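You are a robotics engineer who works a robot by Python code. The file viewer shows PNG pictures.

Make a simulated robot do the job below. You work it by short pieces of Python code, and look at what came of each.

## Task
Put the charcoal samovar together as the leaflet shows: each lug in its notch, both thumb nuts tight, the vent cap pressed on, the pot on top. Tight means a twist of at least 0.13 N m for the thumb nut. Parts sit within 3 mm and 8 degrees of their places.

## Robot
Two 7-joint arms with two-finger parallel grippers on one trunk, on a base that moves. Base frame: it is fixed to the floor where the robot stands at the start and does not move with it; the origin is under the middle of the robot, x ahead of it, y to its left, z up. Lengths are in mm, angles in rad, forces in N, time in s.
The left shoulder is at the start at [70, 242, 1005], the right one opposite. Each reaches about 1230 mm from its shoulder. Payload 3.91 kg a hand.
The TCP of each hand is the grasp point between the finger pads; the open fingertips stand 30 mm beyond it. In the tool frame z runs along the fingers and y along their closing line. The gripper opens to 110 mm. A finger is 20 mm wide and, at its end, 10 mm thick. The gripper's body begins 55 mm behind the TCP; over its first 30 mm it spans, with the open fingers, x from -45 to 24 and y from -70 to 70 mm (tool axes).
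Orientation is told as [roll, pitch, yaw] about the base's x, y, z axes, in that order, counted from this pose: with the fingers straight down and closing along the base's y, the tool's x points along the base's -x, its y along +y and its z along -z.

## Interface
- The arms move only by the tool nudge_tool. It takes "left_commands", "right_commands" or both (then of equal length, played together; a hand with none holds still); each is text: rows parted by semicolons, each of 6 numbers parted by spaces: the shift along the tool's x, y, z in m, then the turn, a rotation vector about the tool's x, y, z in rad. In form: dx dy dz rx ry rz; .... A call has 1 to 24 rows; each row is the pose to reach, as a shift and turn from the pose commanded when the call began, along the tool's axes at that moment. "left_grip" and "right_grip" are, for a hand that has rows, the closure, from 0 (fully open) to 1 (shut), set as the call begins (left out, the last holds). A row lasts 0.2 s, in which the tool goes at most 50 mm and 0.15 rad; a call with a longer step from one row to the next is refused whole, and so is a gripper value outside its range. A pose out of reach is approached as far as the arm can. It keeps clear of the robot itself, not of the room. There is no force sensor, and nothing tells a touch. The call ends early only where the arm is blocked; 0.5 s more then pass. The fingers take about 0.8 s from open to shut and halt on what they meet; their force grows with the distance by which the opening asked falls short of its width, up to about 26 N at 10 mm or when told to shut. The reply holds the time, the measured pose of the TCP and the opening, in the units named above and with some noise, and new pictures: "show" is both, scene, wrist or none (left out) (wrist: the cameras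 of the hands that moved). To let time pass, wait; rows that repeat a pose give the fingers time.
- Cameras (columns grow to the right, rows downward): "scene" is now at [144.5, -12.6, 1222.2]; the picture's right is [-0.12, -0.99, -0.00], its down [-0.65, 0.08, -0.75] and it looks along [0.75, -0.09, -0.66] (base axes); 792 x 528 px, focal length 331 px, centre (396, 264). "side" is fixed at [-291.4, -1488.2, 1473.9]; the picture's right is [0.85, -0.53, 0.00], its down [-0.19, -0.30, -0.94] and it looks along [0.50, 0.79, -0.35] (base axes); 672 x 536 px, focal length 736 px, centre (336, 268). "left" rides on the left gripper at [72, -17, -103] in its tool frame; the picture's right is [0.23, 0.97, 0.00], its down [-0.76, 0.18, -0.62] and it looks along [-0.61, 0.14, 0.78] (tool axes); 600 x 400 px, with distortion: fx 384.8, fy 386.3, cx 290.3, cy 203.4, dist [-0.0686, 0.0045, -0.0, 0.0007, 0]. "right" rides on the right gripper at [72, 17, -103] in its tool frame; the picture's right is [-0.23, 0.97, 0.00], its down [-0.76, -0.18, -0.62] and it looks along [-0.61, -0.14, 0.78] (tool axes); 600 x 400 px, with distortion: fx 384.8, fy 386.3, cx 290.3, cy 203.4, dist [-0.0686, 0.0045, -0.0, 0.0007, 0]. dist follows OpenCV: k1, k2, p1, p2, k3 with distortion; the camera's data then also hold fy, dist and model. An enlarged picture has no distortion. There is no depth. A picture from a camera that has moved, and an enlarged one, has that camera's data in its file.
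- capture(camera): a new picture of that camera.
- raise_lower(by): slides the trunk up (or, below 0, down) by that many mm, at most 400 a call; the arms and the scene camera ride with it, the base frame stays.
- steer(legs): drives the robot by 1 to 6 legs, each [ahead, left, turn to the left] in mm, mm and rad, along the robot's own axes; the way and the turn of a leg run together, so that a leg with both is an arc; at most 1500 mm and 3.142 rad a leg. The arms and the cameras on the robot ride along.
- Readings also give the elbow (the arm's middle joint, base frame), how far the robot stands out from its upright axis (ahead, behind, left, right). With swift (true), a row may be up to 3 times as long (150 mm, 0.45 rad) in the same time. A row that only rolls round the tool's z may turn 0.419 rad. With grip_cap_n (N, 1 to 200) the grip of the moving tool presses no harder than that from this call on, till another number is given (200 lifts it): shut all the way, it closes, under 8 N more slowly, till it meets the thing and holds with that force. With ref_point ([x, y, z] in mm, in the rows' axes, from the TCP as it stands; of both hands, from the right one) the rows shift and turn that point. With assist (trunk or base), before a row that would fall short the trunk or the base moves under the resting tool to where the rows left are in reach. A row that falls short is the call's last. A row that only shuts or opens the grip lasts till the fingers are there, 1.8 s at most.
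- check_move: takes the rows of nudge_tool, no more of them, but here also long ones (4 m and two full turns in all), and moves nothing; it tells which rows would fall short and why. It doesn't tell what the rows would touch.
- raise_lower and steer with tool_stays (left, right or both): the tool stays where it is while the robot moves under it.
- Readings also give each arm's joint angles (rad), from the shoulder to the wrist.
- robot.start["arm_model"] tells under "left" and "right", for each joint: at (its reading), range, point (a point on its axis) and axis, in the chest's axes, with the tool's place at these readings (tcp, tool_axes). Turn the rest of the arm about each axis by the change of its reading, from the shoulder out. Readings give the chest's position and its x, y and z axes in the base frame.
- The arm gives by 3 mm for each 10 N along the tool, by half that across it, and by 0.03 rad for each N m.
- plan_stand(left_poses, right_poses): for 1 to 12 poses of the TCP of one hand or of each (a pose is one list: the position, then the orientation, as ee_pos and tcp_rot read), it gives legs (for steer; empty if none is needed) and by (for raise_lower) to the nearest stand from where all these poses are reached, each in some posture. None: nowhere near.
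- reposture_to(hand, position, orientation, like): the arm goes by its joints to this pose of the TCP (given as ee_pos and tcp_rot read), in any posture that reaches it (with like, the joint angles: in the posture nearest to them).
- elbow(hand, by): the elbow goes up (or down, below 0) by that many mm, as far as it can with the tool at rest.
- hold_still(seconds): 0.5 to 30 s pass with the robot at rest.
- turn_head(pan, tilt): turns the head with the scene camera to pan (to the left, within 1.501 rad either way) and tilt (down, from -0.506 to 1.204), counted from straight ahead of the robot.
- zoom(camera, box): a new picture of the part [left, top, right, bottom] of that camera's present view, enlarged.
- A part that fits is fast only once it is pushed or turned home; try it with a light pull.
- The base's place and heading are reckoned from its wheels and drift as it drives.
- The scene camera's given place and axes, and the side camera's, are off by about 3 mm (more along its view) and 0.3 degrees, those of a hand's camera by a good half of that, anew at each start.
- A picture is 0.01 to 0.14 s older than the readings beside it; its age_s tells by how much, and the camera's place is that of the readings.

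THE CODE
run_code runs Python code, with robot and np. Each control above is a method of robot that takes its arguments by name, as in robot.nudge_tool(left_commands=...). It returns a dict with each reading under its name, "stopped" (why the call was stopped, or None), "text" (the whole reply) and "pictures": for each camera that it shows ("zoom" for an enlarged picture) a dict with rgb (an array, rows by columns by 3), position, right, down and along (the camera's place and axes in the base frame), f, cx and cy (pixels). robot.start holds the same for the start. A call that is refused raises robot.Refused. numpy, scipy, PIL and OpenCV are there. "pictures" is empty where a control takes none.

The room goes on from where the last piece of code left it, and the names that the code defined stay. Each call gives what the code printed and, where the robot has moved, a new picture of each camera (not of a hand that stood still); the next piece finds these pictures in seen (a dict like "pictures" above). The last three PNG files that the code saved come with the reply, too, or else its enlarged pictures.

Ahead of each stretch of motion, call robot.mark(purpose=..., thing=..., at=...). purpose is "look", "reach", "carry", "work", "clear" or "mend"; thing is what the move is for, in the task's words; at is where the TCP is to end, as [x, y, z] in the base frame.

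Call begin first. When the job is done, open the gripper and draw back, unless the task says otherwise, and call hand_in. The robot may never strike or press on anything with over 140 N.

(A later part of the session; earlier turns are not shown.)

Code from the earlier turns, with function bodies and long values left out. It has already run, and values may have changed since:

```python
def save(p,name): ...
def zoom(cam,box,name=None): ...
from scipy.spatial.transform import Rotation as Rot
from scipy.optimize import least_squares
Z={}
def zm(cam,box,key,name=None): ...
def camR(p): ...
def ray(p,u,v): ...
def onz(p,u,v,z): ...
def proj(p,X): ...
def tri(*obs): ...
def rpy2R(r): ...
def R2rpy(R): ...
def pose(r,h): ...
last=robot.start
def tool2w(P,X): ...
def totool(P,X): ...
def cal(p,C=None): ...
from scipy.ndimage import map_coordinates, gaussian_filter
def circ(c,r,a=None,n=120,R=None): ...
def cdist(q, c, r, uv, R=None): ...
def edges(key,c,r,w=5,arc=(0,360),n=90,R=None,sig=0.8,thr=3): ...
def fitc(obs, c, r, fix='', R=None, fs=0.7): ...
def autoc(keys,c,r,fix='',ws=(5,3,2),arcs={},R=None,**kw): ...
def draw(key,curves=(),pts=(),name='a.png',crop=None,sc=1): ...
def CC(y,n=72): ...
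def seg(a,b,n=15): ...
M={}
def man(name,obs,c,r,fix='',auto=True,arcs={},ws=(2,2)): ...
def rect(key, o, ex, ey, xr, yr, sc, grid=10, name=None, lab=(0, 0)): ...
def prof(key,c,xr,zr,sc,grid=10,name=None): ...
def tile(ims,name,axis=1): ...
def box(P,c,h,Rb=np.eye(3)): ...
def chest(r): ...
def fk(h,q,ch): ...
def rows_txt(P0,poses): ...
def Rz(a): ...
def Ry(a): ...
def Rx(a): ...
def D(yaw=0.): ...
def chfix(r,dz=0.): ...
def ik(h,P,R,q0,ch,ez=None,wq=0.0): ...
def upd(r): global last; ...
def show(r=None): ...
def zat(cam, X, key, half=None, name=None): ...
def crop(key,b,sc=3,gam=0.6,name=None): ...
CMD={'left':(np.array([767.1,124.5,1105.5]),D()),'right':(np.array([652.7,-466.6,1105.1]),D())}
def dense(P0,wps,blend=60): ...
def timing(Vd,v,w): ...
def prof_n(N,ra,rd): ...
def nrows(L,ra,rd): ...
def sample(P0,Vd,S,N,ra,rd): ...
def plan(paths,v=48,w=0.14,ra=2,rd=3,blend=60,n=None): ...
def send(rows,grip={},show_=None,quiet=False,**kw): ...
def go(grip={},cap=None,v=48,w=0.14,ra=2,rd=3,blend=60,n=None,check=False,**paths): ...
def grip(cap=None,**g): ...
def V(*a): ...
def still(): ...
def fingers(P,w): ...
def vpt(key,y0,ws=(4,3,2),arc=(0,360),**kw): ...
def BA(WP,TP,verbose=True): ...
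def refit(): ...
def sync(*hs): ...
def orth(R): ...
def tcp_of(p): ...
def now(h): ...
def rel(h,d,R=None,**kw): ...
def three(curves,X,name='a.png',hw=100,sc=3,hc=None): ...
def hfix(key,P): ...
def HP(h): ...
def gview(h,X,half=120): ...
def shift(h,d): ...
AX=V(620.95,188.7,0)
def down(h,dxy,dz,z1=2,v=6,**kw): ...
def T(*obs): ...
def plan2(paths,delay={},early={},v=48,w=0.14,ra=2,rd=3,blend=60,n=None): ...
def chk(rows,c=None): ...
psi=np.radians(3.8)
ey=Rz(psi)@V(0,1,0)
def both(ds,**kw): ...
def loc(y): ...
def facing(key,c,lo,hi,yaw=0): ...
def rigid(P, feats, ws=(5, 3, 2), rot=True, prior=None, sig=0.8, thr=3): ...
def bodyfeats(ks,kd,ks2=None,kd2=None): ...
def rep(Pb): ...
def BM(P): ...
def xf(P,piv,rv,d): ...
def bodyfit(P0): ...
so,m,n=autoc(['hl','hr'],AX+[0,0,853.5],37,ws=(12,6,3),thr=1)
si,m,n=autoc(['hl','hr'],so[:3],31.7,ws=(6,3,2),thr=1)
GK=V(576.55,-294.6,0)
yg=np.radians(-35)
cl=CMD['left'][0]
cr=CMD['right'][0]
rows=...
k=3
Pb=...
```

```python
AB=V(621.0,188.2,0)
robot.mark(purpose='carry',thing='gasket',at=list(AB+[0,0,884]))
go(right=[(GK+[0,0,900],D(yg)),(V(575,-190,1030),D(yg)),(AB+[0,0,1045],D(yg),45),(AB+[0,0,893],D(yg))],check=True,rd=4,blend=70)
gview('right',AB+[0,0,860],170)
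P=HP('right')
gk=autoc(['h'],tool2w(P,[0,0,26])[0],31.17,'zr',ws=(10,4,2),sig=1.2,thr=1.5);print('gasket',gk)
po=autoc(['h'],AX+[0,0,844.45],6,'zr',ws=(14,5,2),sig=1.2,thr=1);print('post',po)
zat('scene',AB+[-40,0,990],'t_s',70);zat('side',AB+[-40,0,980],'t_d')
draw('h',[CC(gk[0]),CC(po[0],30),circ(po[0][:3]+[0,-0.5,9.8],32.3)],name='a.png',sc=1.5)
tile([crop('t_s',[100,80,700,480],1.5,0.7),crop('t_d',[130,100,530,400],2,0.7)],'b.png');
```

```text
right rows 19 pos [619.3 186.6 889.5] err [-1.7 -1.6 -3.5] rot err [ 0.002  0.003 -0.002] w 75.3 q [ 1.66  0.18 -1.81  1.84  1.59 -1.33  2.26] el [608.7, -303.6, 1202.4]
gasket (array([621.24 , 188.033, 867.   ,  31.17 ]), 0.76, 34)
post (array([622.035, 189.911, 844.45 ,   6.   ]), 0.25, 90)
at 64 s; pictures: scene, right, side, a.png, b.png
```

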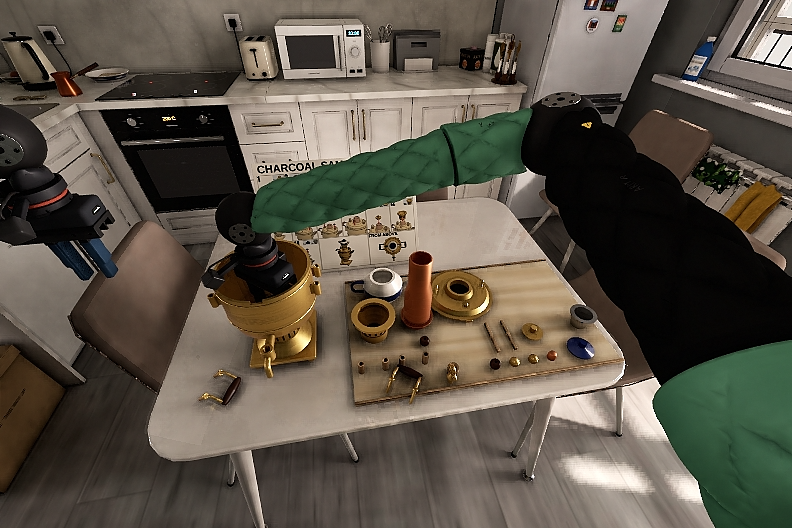

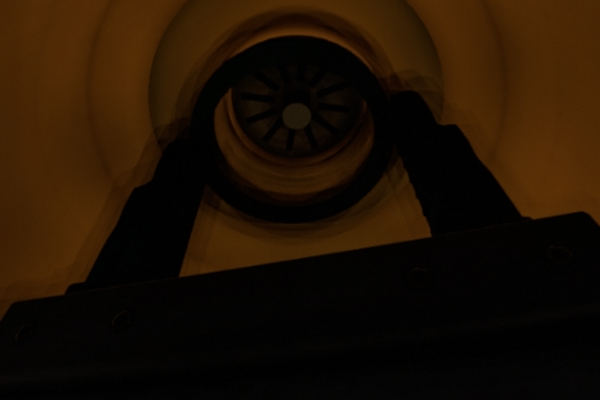

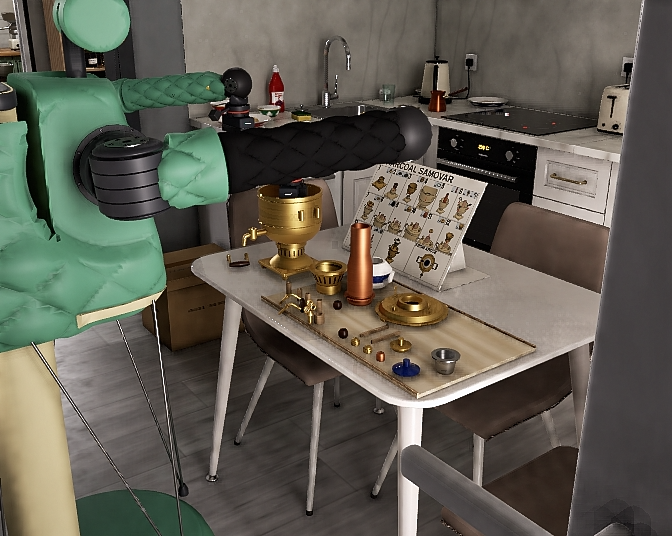

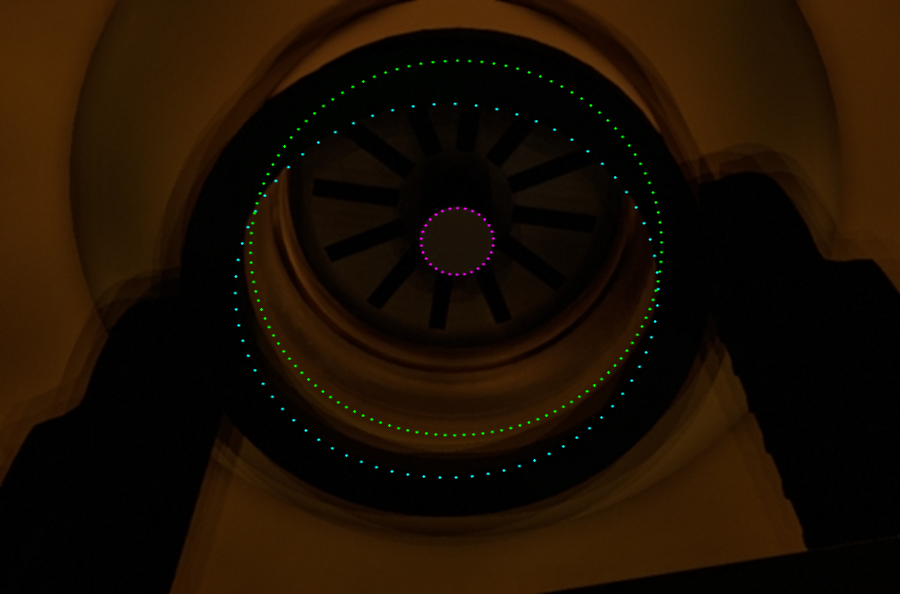

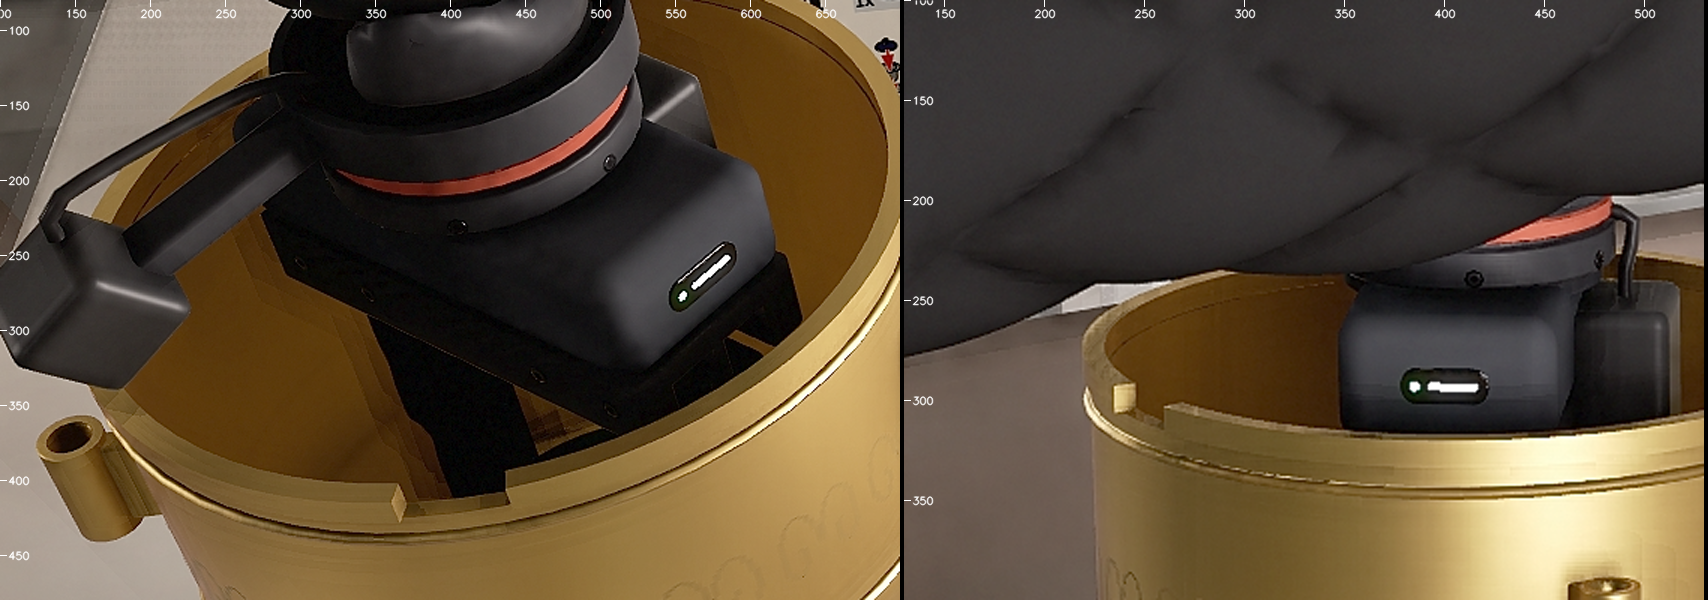

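```python
down('right',[0.9,1.15],9.7,v=4)
gview('right',AB+[0,0,857],170)
P=HP('right')
def boost(key,g=0.45):
    p=Z[key]; p['rgb']=(255*(np.asarray(p['rgb'])/255.)**g).astype(np.uint8)
boost('h')
gk=autoc(['h'],tool2w(P,[0,0,26])[0],38.4,'zr',ws=(8,4,2),sig=1.5,thr=1.5);print('gasket',gk)
po=autoc(['h'],AX+[1,1,844.45],6,'zr',ws=(10,5,2),sig=1.2,thr=1);print('post',po)
draw('h',[CC(gk[0]),CC(po[0],30),circ(po[0][:3]+[0.1,-0.7,9.8],32.3)],name='a.png',sc=1.5);
```

```text
right rows 5 pos [621.4 187.4 880.7] err [-0.5 -1.9 -2.6] rot err [ 0.003  0.001 -0.002] w 75.3 q [ 1.65  0.18 -1.82  1.83  1.58 -1.32  2.26] el [605.7, -303.3, 1197.9]
gasket (array([621.674, 189.544, 857.3  ,  38.4  ]), 0.35, 48)
post (array([621.71 , 190.095, 844.45 ,   6.   ]), 0.26, 90)
at 65 s; pictures: scene, right, side, a.png
```

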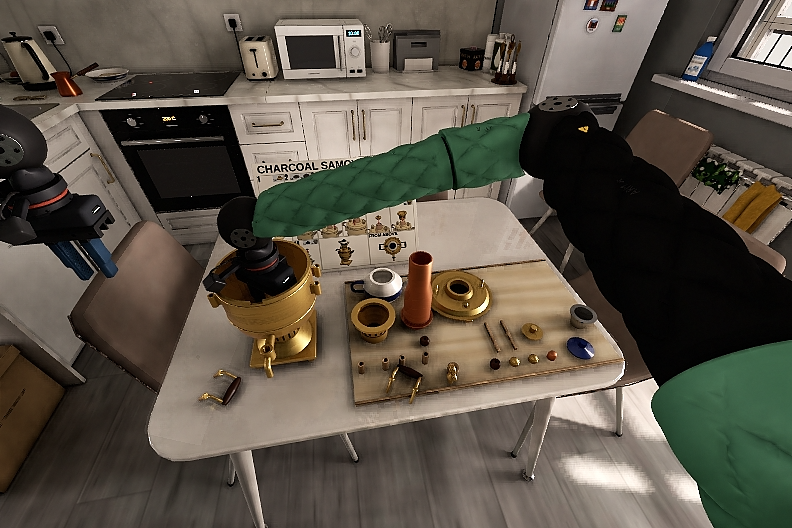

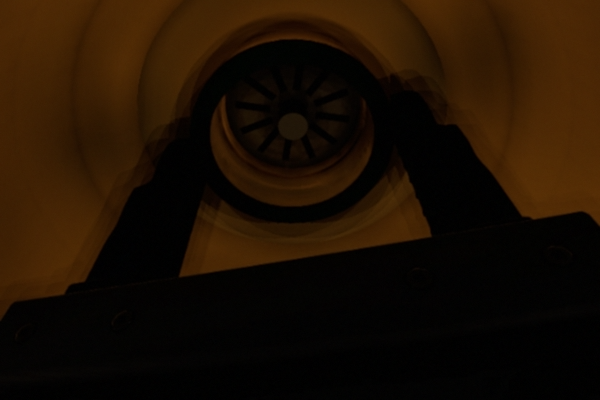

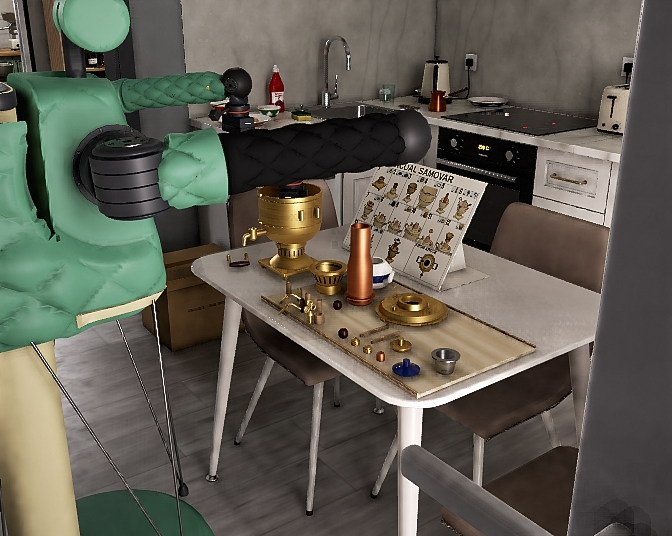

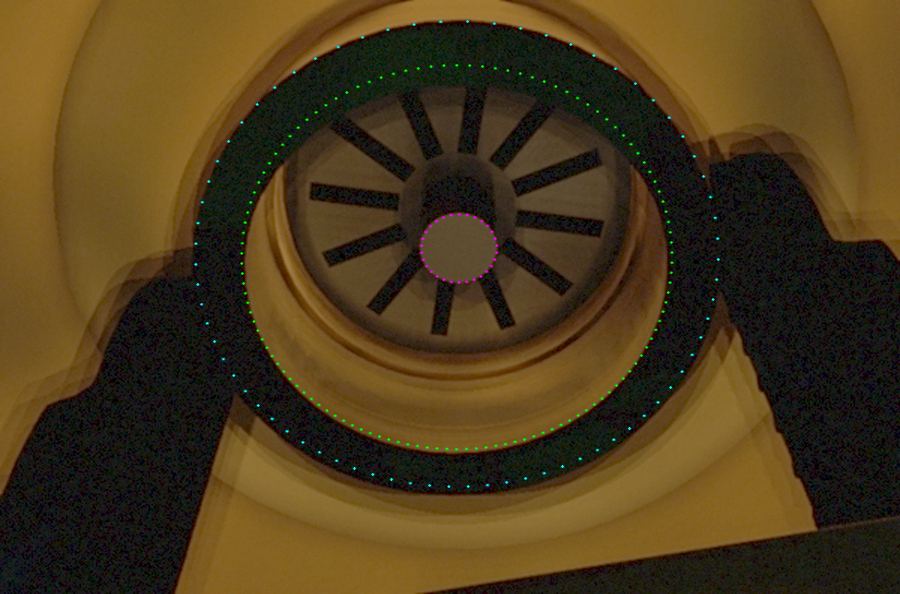

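```python
Z['h_prev']=Z['h']
robot.mark(purpose='clear',thing='gasket',at=list(AB+[0,0,1030]))
grip(right=84,cap=200)
gview('right',AB+[0,0,857],170);boost('h')
for k in('h_prev','h'):
    print(autoc([k],gk[0][:3]+[0.4,-0.4,0],38.4,'zr',ws=(5,3,2),sig=1.5,thr=1.5,arcs={k:(-35-80,-35+80)}),autoc([k],AX+[1,1,844.45],6,'zr',ws=(10,5,2),sig=1.2,thr=1))
tile([Z['h_prev']['rgb'],Z['h']['rgb']],'a.png')
# chimney: centre from its top and flange
for nm,c,r in(('chim_in',[645.5,-113,952],19.5),('chim_out',[645.5,-113,952],22),('flange',[645.3,-113,776.5],38)):
    y,m,n=autoc(['P_s','P_d','P_s2'],c,r,ws=(4,3,2)); M[nm]=y; print(nm,y,m,n)
tile([draw(k,[CC(M['chim_in']),CC(M['chim_out']),CC(M['flange'])],name=None) for k in('P_s2','P_d')],'b.png');
```

```text
right rows 1 pos [621.3 188.7 880.1] err [-0.6 -0.7 -3.2] rot err [ 0.003  0.001 -0.002] w 83.7 q [ 1.65  0.18 -1.82  1.83  1.58 -1.32  2.26] el [608.2, -301.2, 1195.7]
(array([623.282, 187.73 , 857.3  ,  38.4  ]), 0.44, 84) (array([621.71 , 190.095, 844.45 ,   6.   ]), 0.26, 90)
(array([623.627, 189.346, 857.3  ,  38.4  ]), 0.37, 32) (array([622.378, 189.433, 844.45 ,   6.   ]), 0.5, 90)
chim_in [ 644.676 -112.227  952.153   19.892] 0.24 230
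chim_out [ 645.541 -113.73   952.06    21.382] 0.43 222
flange [ 644.969 -112.096  778.276   37.923] 0.2 174
at 67 s; pictures: scene, right, side, a.png, b.png
```

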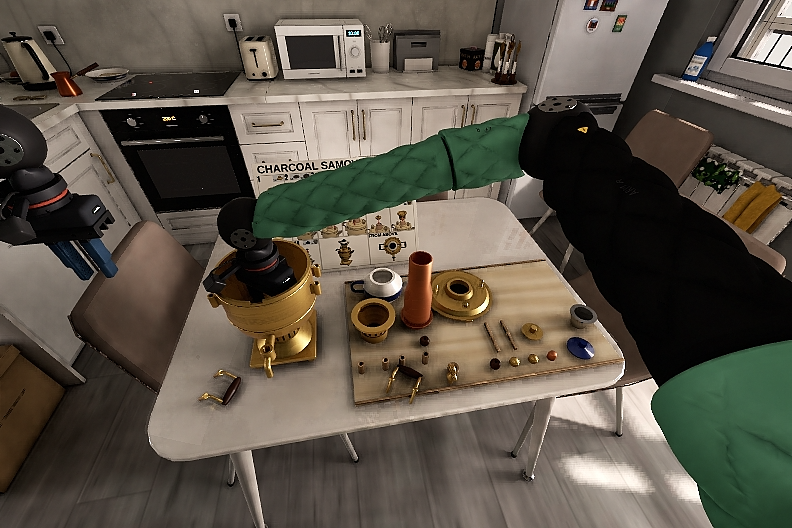

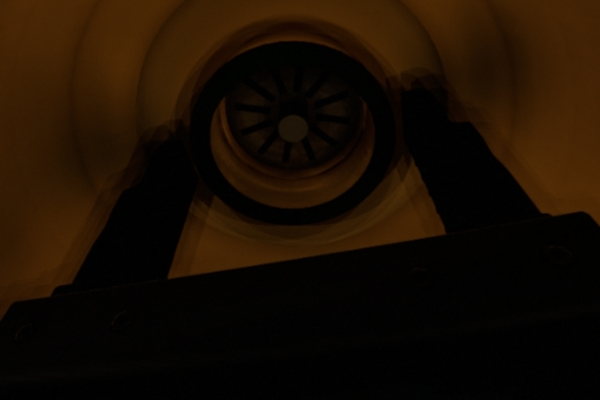

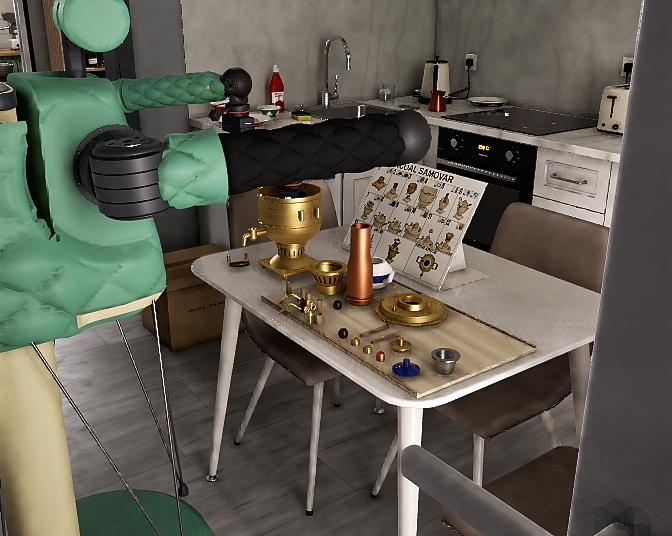

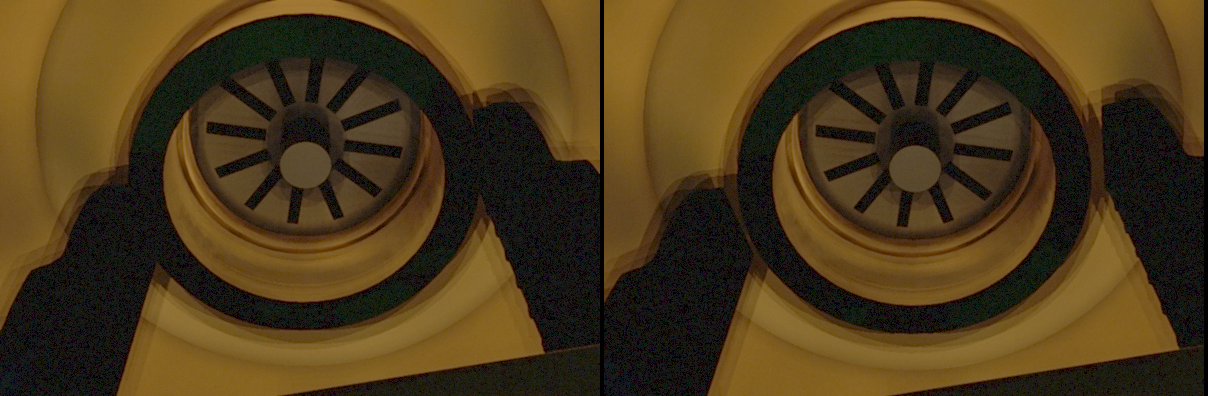

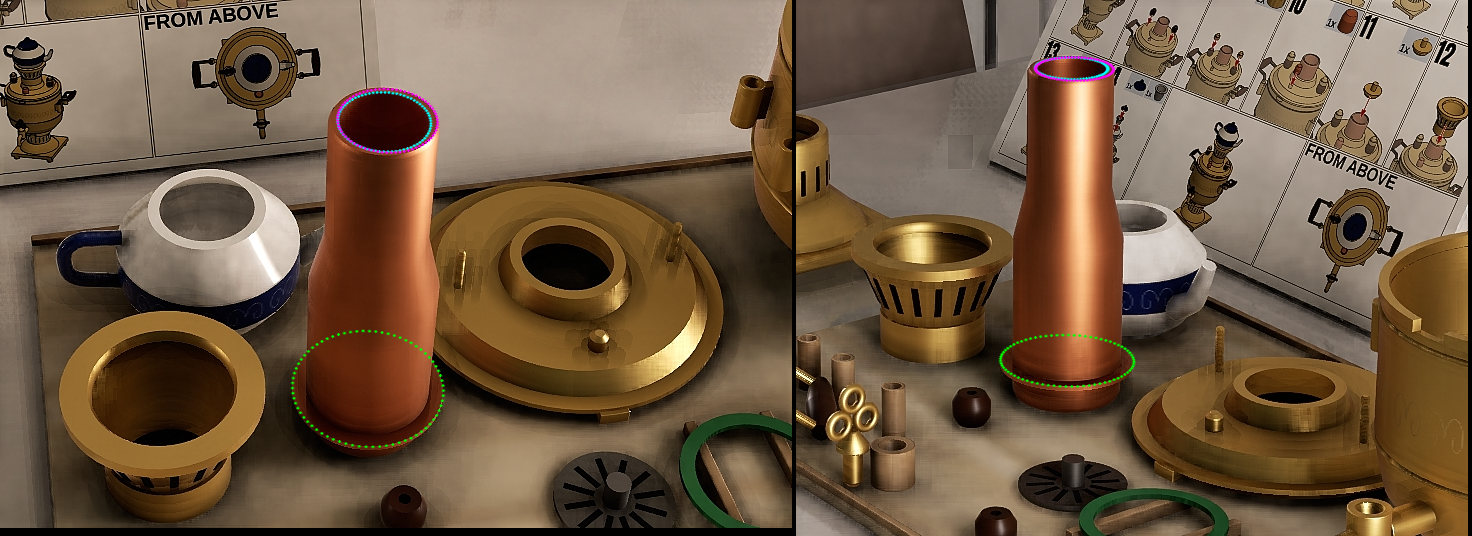

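```python
shift('right',[-0.8,-0.6,0])
CH=V(644.8,-112.15,0); c=CMD['right'][0]
robot.mark(purpose='reach',thing='chimney',at=list(CH+[0,0,937]))
go(right=[(c*[1,1,0]+[0,0,1050],D(yg),45),(CH+[0,0,1040],D(yg),50),(CH+[0,0,937],D(yg))],check=True,rd=4)
gview('right',CH+[0,0,940],170)
print(autoc(['h'],M['chim_in'][:3],19.9,'zr',ws=(12,5,2),sig=1.2,thr=1.5),M['chim_in'])
three([CC(M['chim_in']),CC(M['flange']),fingers(HP('right'),last['right_gripper_width'])],CH+[0,0,930],hw=150,sc=2)
```

```text
right rows 14 pos [ 644.9 -113.2  932.7] err [ 0.1 -1.  -4.3] rot err [ 0.002  0.003 -0.002] w 83.7 q [ 1.7   0.75 -1.8   2.1   1.58 -1.4   1.96] el [485.9, -586.7, 1211.3]
(array([ 645.546, -112.64 ,  952.153,   19.9  ]), 0.6, 48) [ 644.676 -112.227  952.153   19.892]
at 70 s; pictures: scene, right, side, a.png
```

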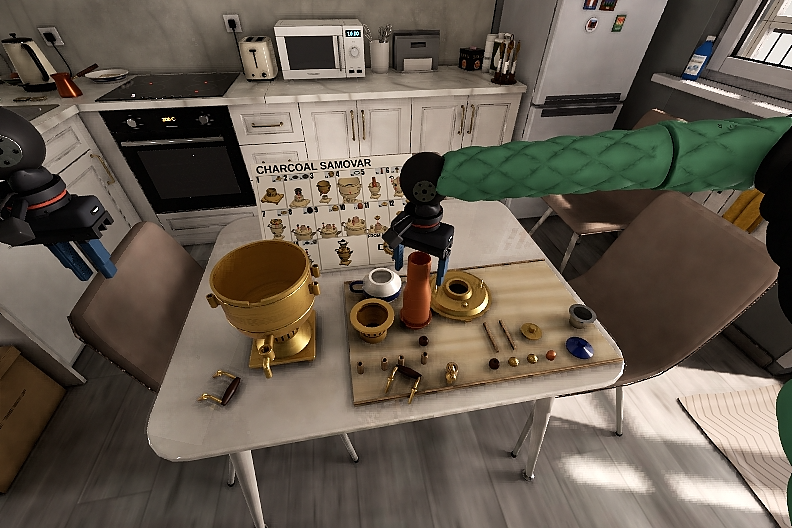

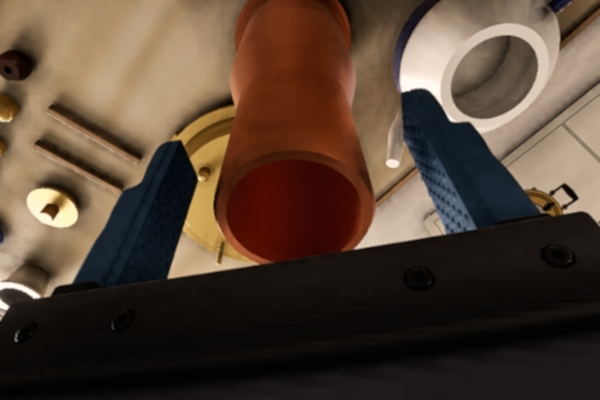

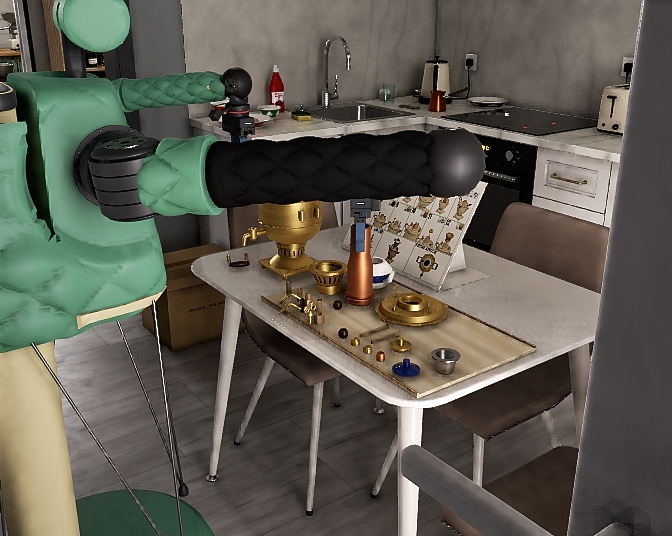

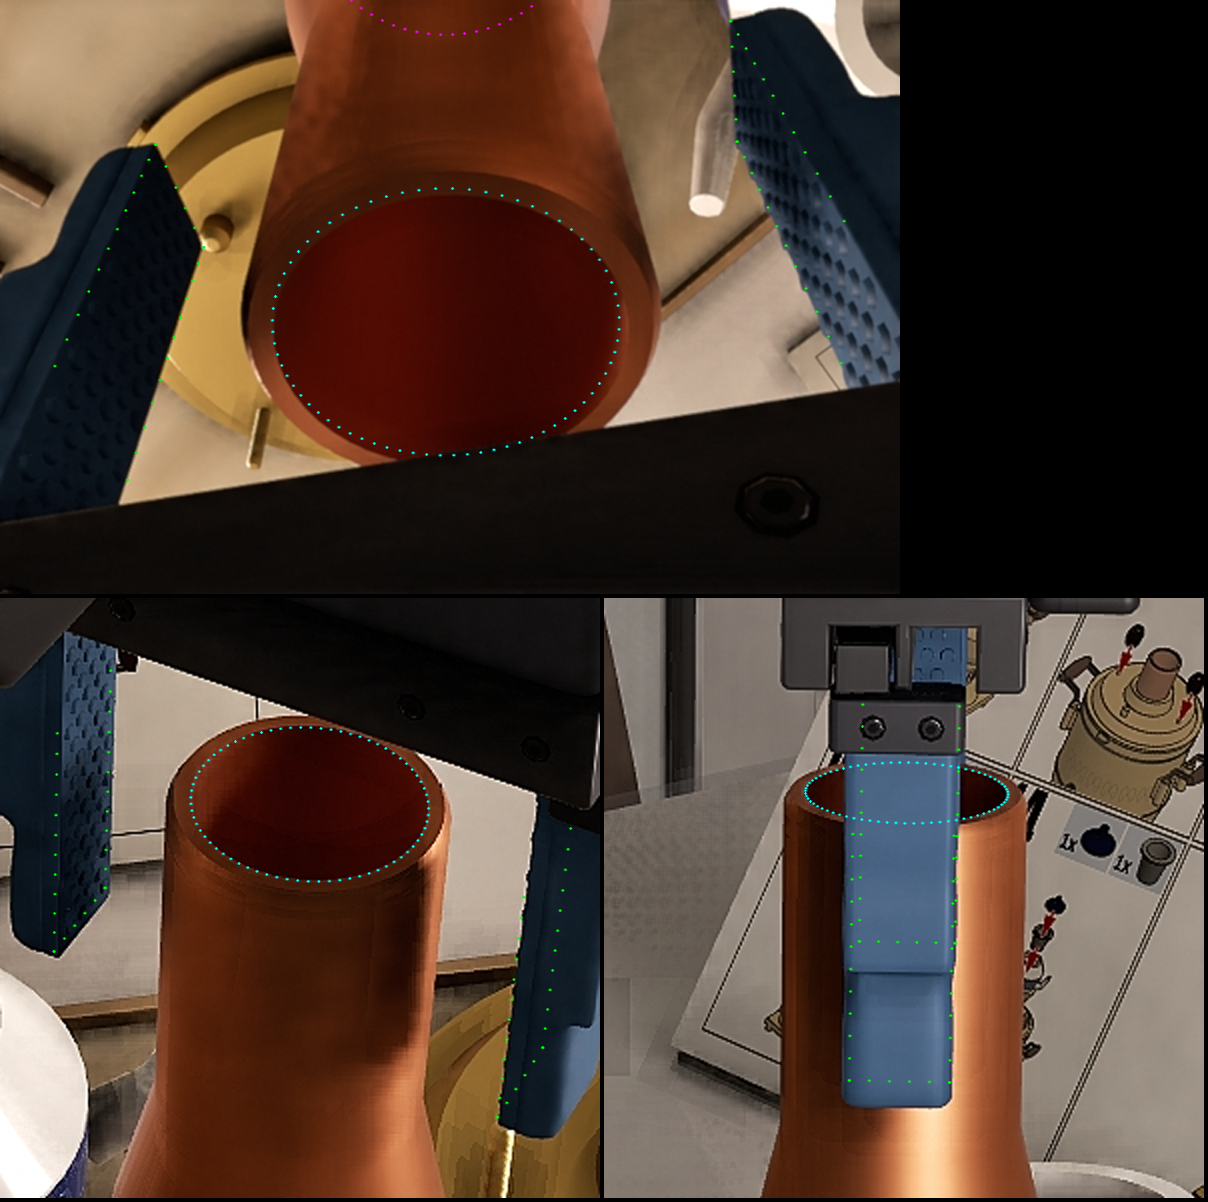

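```python
shift('right',[-0.2,0,-1.0])
grip(right=0)
zat('right',CH+[0,0,800],'ch0',90);hfix('ch0',HP('right'))
gview('right',CH+[0,0,940],170)
top=autoc(['t_s','t_d'],M['chim_in'][:3],19.9,'r',ws=(4,3,2));print('top',top)
c=CMD['right'][0].copy(); d=AB+[0.1,0,0]-top[0][:3]*[1,1,0]
robot.mark(purpose='carry',thing='chimney',at=list(c+d+[0,0,82]))
go(right=[(c+[0,0,150],D(yg),70),(c+d*0.35+[0,0,250],D(yg),60),(c+d+[0,0,265],D(yg),35),(c+d+[0,0,107],D(yg))],check=True,rd=4,ra=3)
zat('right',AB+[0,0,907],'ch1',90);hfix('ch1',HP('right'))
gview('right',AB+[0,0,1030],170)
top1=autoc(['t_s','t_d'],AB+[0,0,1059],19.9,'r',ws=(6,3,2));print('top',top1)
tile([crop('ch0',[0,0,600,396],1.3,0.6),crop('ch1',[0,0,600,396],1.3,0.45)],'a.png')
tile([draw('t_s',[CC(top1[0])],name=None),draw('t_d',[CC(top1[0])],name=None)],'b.png');
```

```text
right rows 1 pos [ 643.2 -112.5  933.8] err [-1.4 -0.3 -2.2] rot err [ 0.002  0.003 -0.002] w 47.0 q [ 1.7   0.75 -1.8   2.1   1.58 -1.4   1.96] el [487.9, -585.8, 1215.0]
top (array([ 644.734, -112.321,  952.122,   19.9  ]), 0.27, 131)
right rows 17 pos [ 620.7  186.7 1040.4] err [-0.3 -1.7 -2.6] rot err [ 0.     0.004 -0.002] w 47.0 q [ 1.84  0.2  -1.71  1.84  1.8  -1.42  2.22] el [588.4, -314.3, 1306.5]
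top (array([ 623.09 ,  187.784, 1057.915,   19.9  ]), 0.32, 98)
at 75 s; pictures: scene, right, side, a.png, b.png
```

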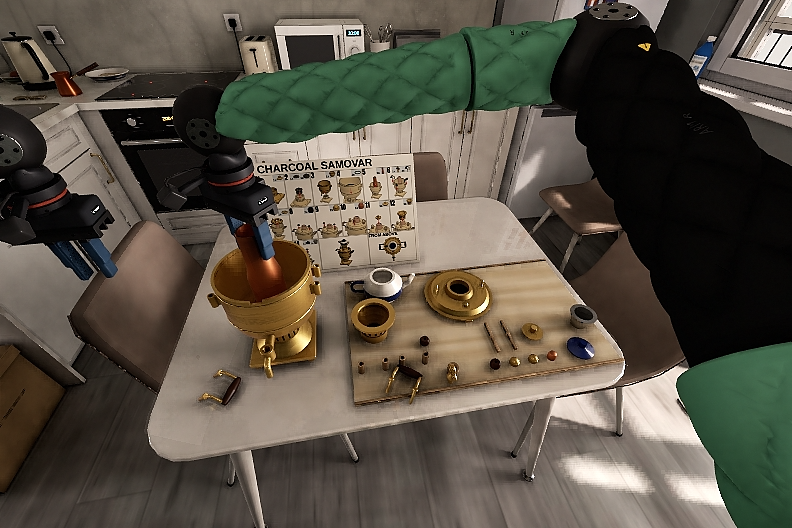

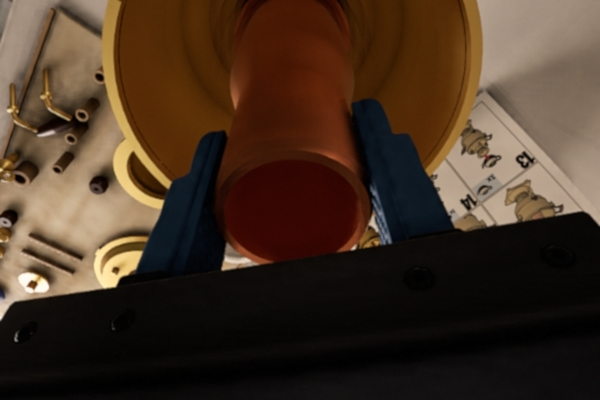

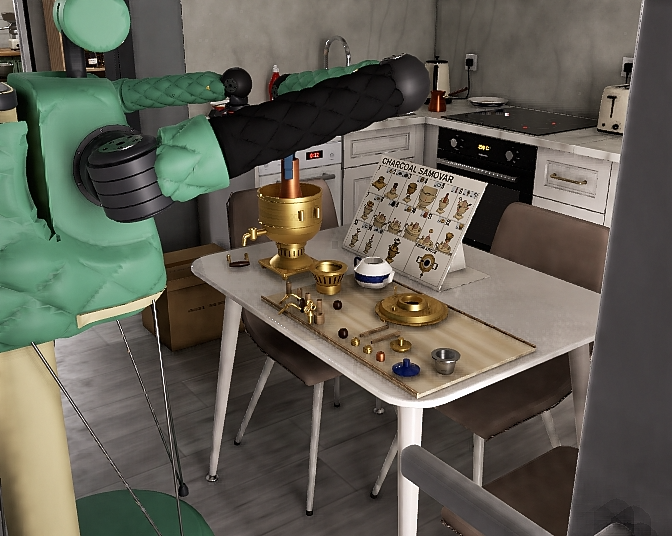

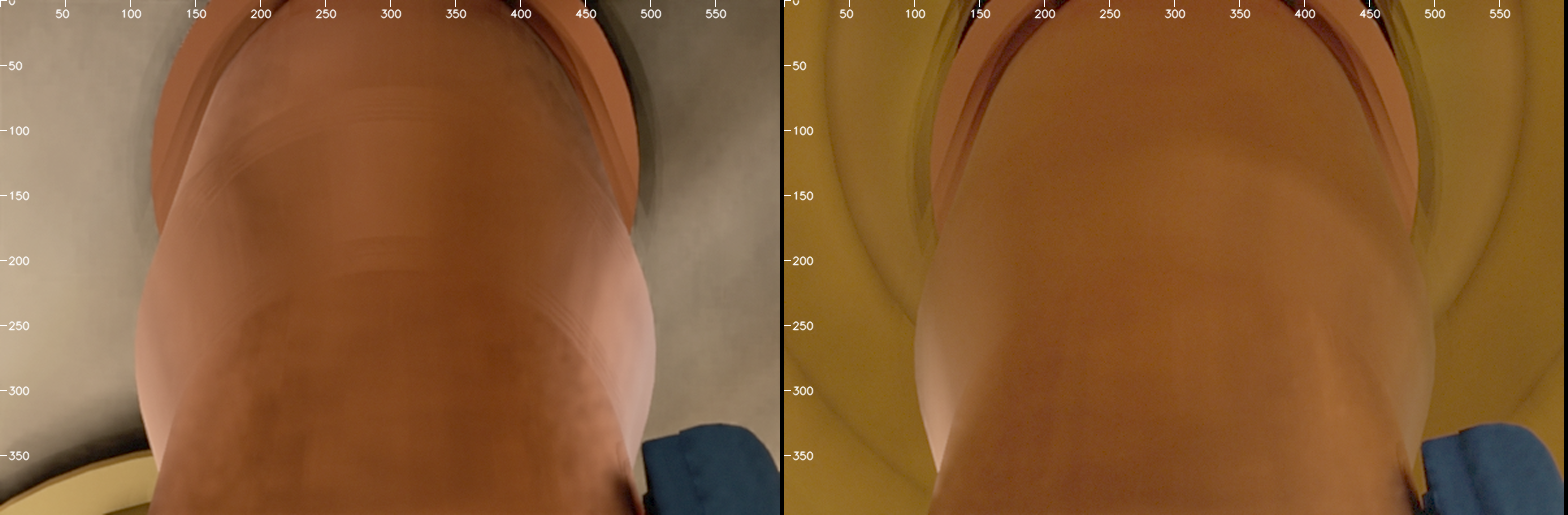

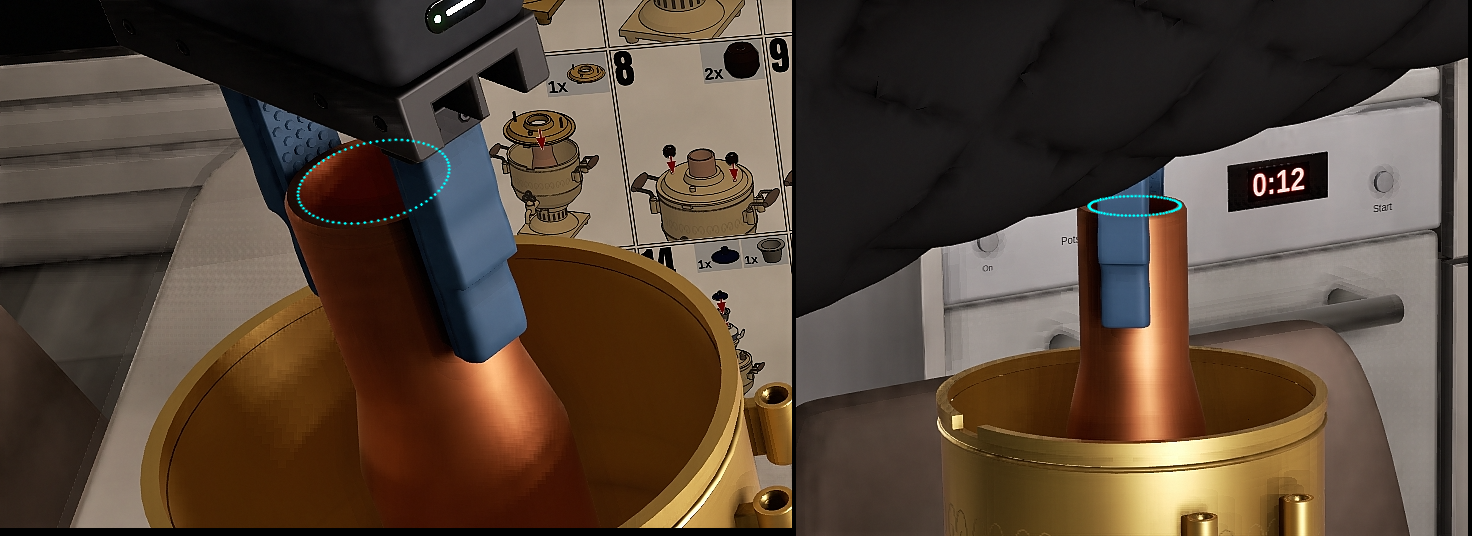

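```python
def sil(q,P,r,z0,z1,side,r1=None,n=20):
    # silhouette line of a cylinder/cone about the local z axis
    r1=r if r1 is None else r1
    o=totool(P,q['position'])[0]; dh=np.hypot(o[0],o[1]); a0=np.arctan2(o[1],o[0])
    k=(r1-r)/(z1-z0); ro=r+k*(o[2]-z0)
    a=a0+side*np.arccos(np.clip(ro/dh,-1,1)); z=np.linspace(z0,z1,n); rr=r+k*(z-z0)
    return tool2w(P,np.c_[rr*np.cos(a),rr*np.sin(a),z])
def ledges(key,X,w,sig=0.8,thr=3):
    p=Z[key]; q=cal(p); im=gaussian_filter(np.asarray(p['rgb'],float),(sig,sig,0)); P=proj(q,X)
    Ti=P[-1]-P[0]; Ti/=np.linalg.norm(Ti); Ni=np.array([Ti[1],-Ti[0]]); s=np.arange(-w-1,w+1.01,0.25); out=[]; H,Wd=im.shape[:2]
    for Pi in P:
        if not(w+3<Pi[0]<Wd-w-3 and w+3<Pi[1]<H-w-3): continue
        pr=0
        for tt in(-1,0,1):
            xy=Pi+s[:,None]*Ni+tt*Ti
            pr=pr+np.stack([map_coordinates(im[...,ch],[xy[:,1]-0.5,xy[:,0]-0.5],order=1) for ch in range(3)],1)/3
        g=np.linalg.norm(pr[8:]-pr[:-8],axis=1)/2; j=np.argmax(g)
        if g[j]>thr and 0<j<len(g)-1: out.append(Pi+s[4:-4][j]*Ni)
    return np.array(out).reshape(-1,2)
def ldist(q,X,uv):
    P=proj(q,X[[0,-1]]); t=P[1]-P[0]; t/=np.linalg.norm(t); d=uv-P[0]; return d[:,0]*t[1]-d[:,1]*t[0]
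def rigid2(P,circs=(),sils=(),lines=(),ws=(6,3,2),prior=(0.02,0.02,1),tprior=(0,0,0),sig=0.8,thr=3,verbose=True):
    # circs (key,c,r,arc,n); sils (key,r,z0,z1,side[,r1]); lines (key,a,b)
    x=np.zeros(6); mk=lambda x:(P[0]+x[:3],Rot.from_rotvec(x[3:]/100).as_matrix()@P[1])
    qs={f[0]:cal(Z[f[0]]) for f in list(circs)+list(sils)+list(lines)}
    for w in ws:
        Q=mk(x)
        oc=[edges(k,tool2w(Q,c)[0],r,w,arc,n,R=Q[1],sig=sig,thr=thr) for k,c,r,arc,n in circs]
        os_=[ledges(f[0],sil(qs[f[0]],Q,*f[1:]),w,sig,thr) for f in sils]
        ol=[ledges(k,tool2w(Q,seg(a,b,20)),w,sig,thr) for k,a,b in lines]
        def res(x,split=False):
            Q=mk(x)
            o=[cdist(qs[f[0]],tool2w(Q,f[1])[0],f[2],uv,Q[1]) if len(uv) else np.zeros(0) for f,uv in zip(circs,oc)]
            o+=[ldist(qs[f[0]],sil(qs[f[0]],Q,*f[1:]),uv) for f,uv in zip(sils,os_)]
            o+=[ldist(qs[k],tool2w(Q,[a,b]),uv) for (k,a,b),uv in zip(lines,ol)]
            if split: return o
            return np.concatenate(o)
        def full(x):
            r=res(x); r=np.sign(r)*0.6*np.sqrt(np.log1p((r/0.6)**2))
            return np.r_[r,x[3:]*np.array(prior),x[:3]*np.array(tprior)]
        x=least_squares(full,x).x
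    if verbose: print('res',[(round(float(np.median(o)),2),round(float(np.median(np.abs(o))),2),len(o)) if len(o) else None for o in res(x,True)])
    return mk(x)
def tilt(P): return Rot.from_matrix(P[1]).as_rotvec().round(4)
zat('scene',AB+[0,0,1000],'t_s',70);zat('side',AB+[0,0,1000],'t_d')
Pb=rigid2((AB+[0,0,974.8],np.eye(3)),[(k,[0,0,0],r,(0,360),160) for k in('t_s','t_d') for r in(86.29,81.25)],prior=(30,30,30)); print('rim',Pb[0])
S_=[(k,24,-62,-6,s) for k in('t_d',) for s in(1,-1)]+[('t_s',24,-62,-45,-1),('t_s',24,-65,-52,1)]+[('t_s',31,-135,-100,s) for s in(1,-1)]
Pc=rigid2((V(622,188,1058),np.eye(3)),[('t_s',[0,0,0],19.9,(60,230),60)],S_,prior=(0.5,0.5,30))
print(Pc[0],tilt(Pc),'bottom',tool2w(Pc,[0,0,-194]))
tile([draw(k,[sil(cal(Z[k]),Pc,*f[1:]) for f in S_ if f[0]==k]+[circ(Pc[0],19.9)],name=None) for k in('t_s','t_d')],'a.png')
for k,P in(('ch0',V(644.8,-112.2,778.3)),('ch1',AB+[0,0,884.3])): print(k,autoc([k],P,37.92,'zr',ws=(12,5,2),sig=1.2,thr=1.5,arcs={k:(-35+70,-35+290)},n=200))
zat('right',AB+[0,0,975],'ch2',280);hfix('ch2',HP('right'));print('rim in hand',autoc(['ch2'],Pb[0],86.29,'r',ws=(6,3,2),n=200))
```

```text
res [(-0.3, 0.51, 129), (-0.52, 0.53, 133), (0.1, 0.38, 129), (0.09, 0.38, 125)]
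rim [620.829 188.117 974.798]
res [(-0.01, 0.02, 56), (0.25, 0.26, 20), (-0.26, 0.26, 20), (-0.25, 0.25, 19), (-1.37, 1.37, 2), (0.25, 0.25, 10), (-0.02, 0.02, 1)]
[ 621.41   186.966 1059.154] [ 0.    -0.002  0.   ] bottom [[621.859 187.037 865.155]]
ch0 (array([ 644.656, -111.883,  778.3  ,   37.92 ]), 0.28, 100)
ch1 (array([621.104, 188.523, 884.3  ,  37.92 ]), 0.48, 92)
rim in hand (array([620.036, 189.392, 976.518,  86.29 ]), 0.23, 72)
at 75 s; pictures: a.png
```

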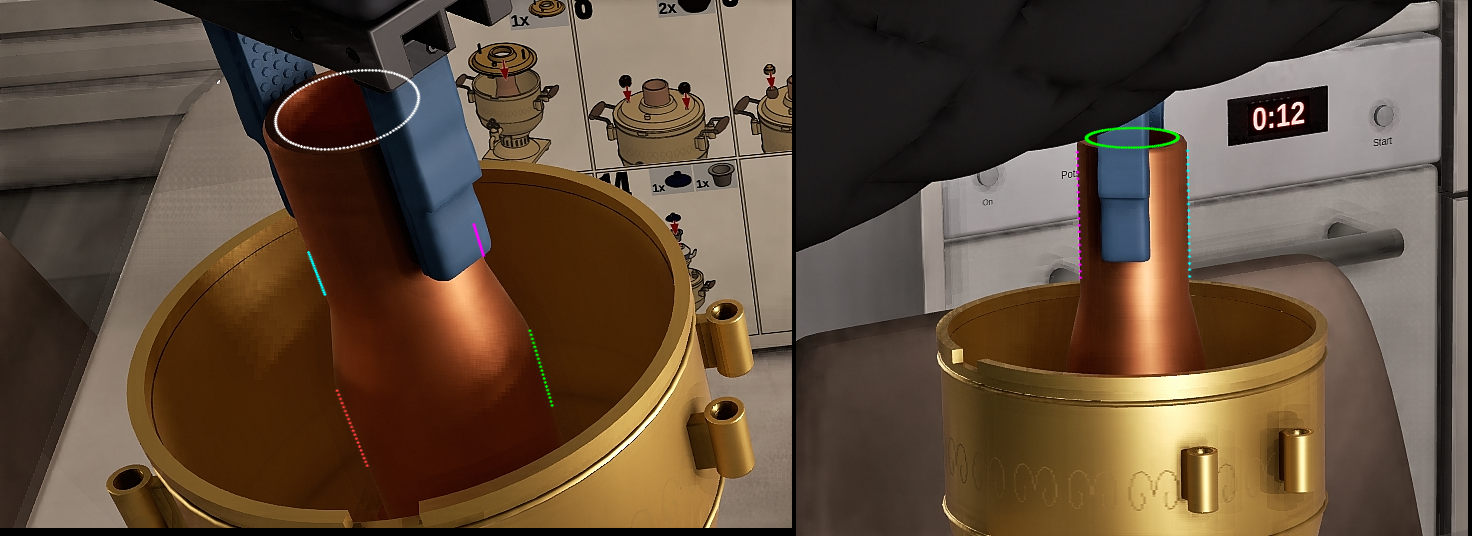

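```python
AB=V(620.85,188.12,0)
down('right',[-1.05,1.05],25.8,z1=3,v=6)
def chimfit(z):
    zat('scene',AB+[0,0,1000],'t_s',70);zat('side',AB+[0,0,1000],'t_d')
    S_=[(k,23.9,-40,-6,s) for k in('t_d',) for s in(1,-1)]+[('t_s',23.9,-62,-45,-1)]+[('t_s',30.9,-125,-100,s) for s in(1,-1)]
    Pc=rigid2((AB+[0,0,z],np.eye(3)),[('t_s',[0,0,0],19.9,(60,230),60)],S_,prior=(0.5,0.5,30))
    print(Pc[0],tilt(Pc)); return Pc
Pc=chimfit(1034.1)
zat('right',AB+[0,0,880],'ch1',90)
tile([crop('ch1',[0,0,600,396],1.3,0.45),draw('t_s',[circ(Pc[0],19.9)],name=None)],'a.png');
```

```text
right rows 7 pos [ 619.8  189.1 1015.9] err [-0.1 -0.3 -1.3] rot err [ 0.003  0.004 -0.002] w 47.0 q [ 1.83  0.2  -1.74  1.84  1.78 -1.39  2.22] el [590.5, -311.3, 1292.9]
res [(0.0, 0.05, 56), (-0.02, 0.23, 20), (-0.02, 0.23, 20), (-0.0, 0.01, 20), None, None]
[ 619.793  188.25  1035.078] [ 0.001 -0.001  0.   ]
at 77 s; pictures: scene, right, side, a.png
```

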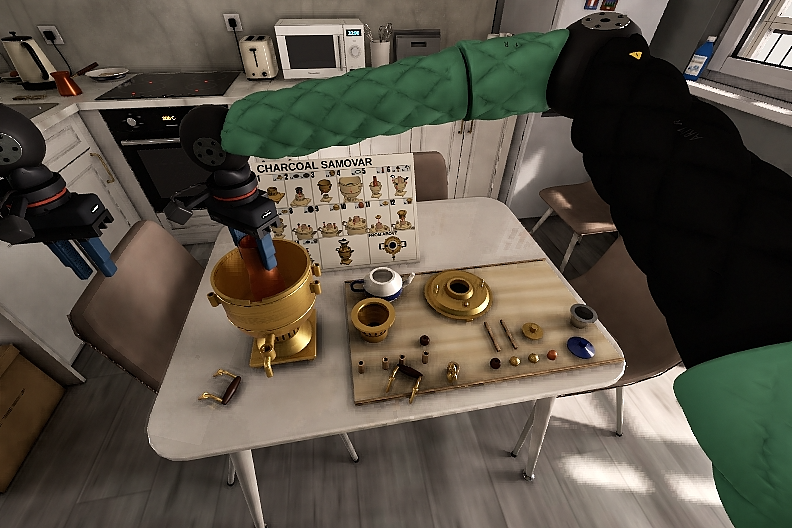

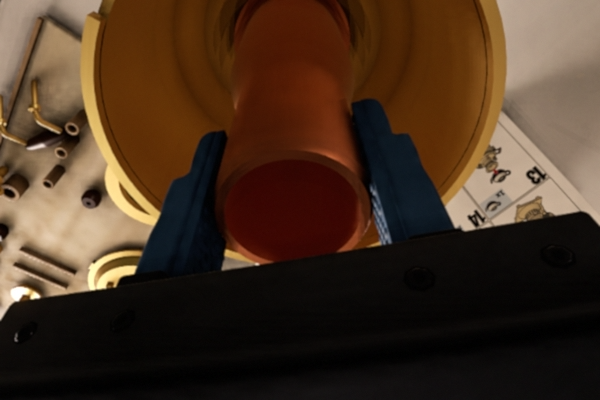

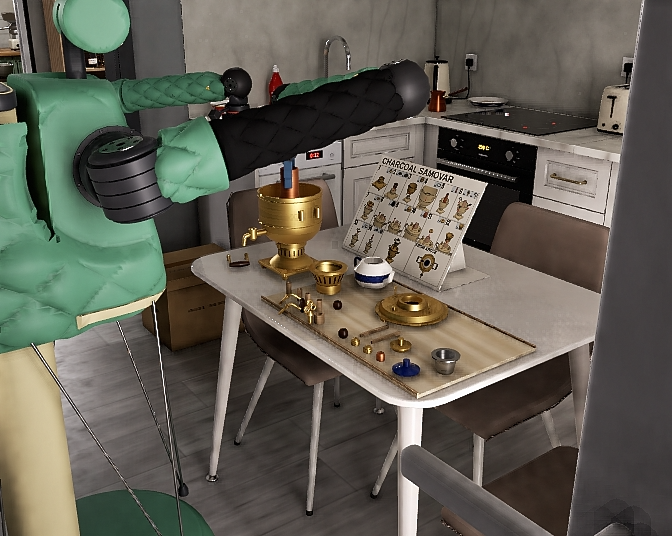

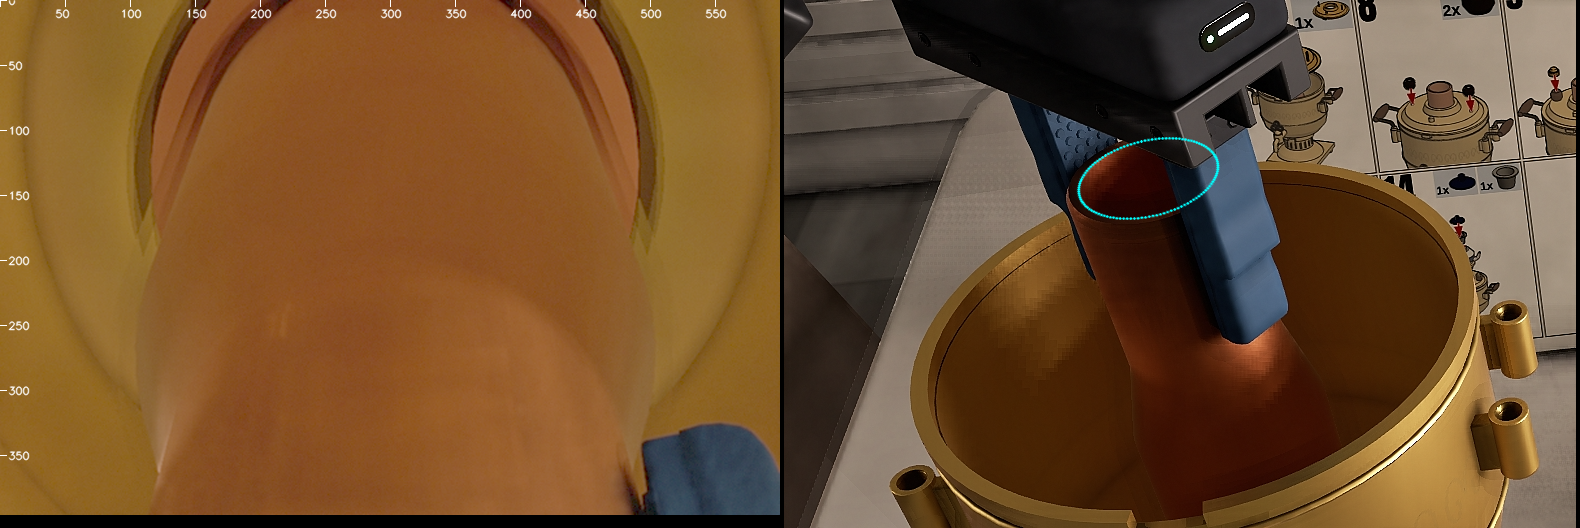

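```python
zat('scene',[500,-130,775],'K_s');zat('side',[500,-100,780],'K_d');zat('scene',[490,290,770],'HL_s');zat('side',[490,290,770],'HL_d')
tile([crop('K_s',[150,150,550,400],2.5,0.7),crop('K_d',[170,170,470,370],3.3,0.7)],'a.png',0)
tile([crop('HL_s',[230,130,560,400],2.5,0.7),crop('HL_d',[240,200,440,340],4,0.7)],'b.png',0);
```

```text
at 77 s; pictures: a.png, b.png
```

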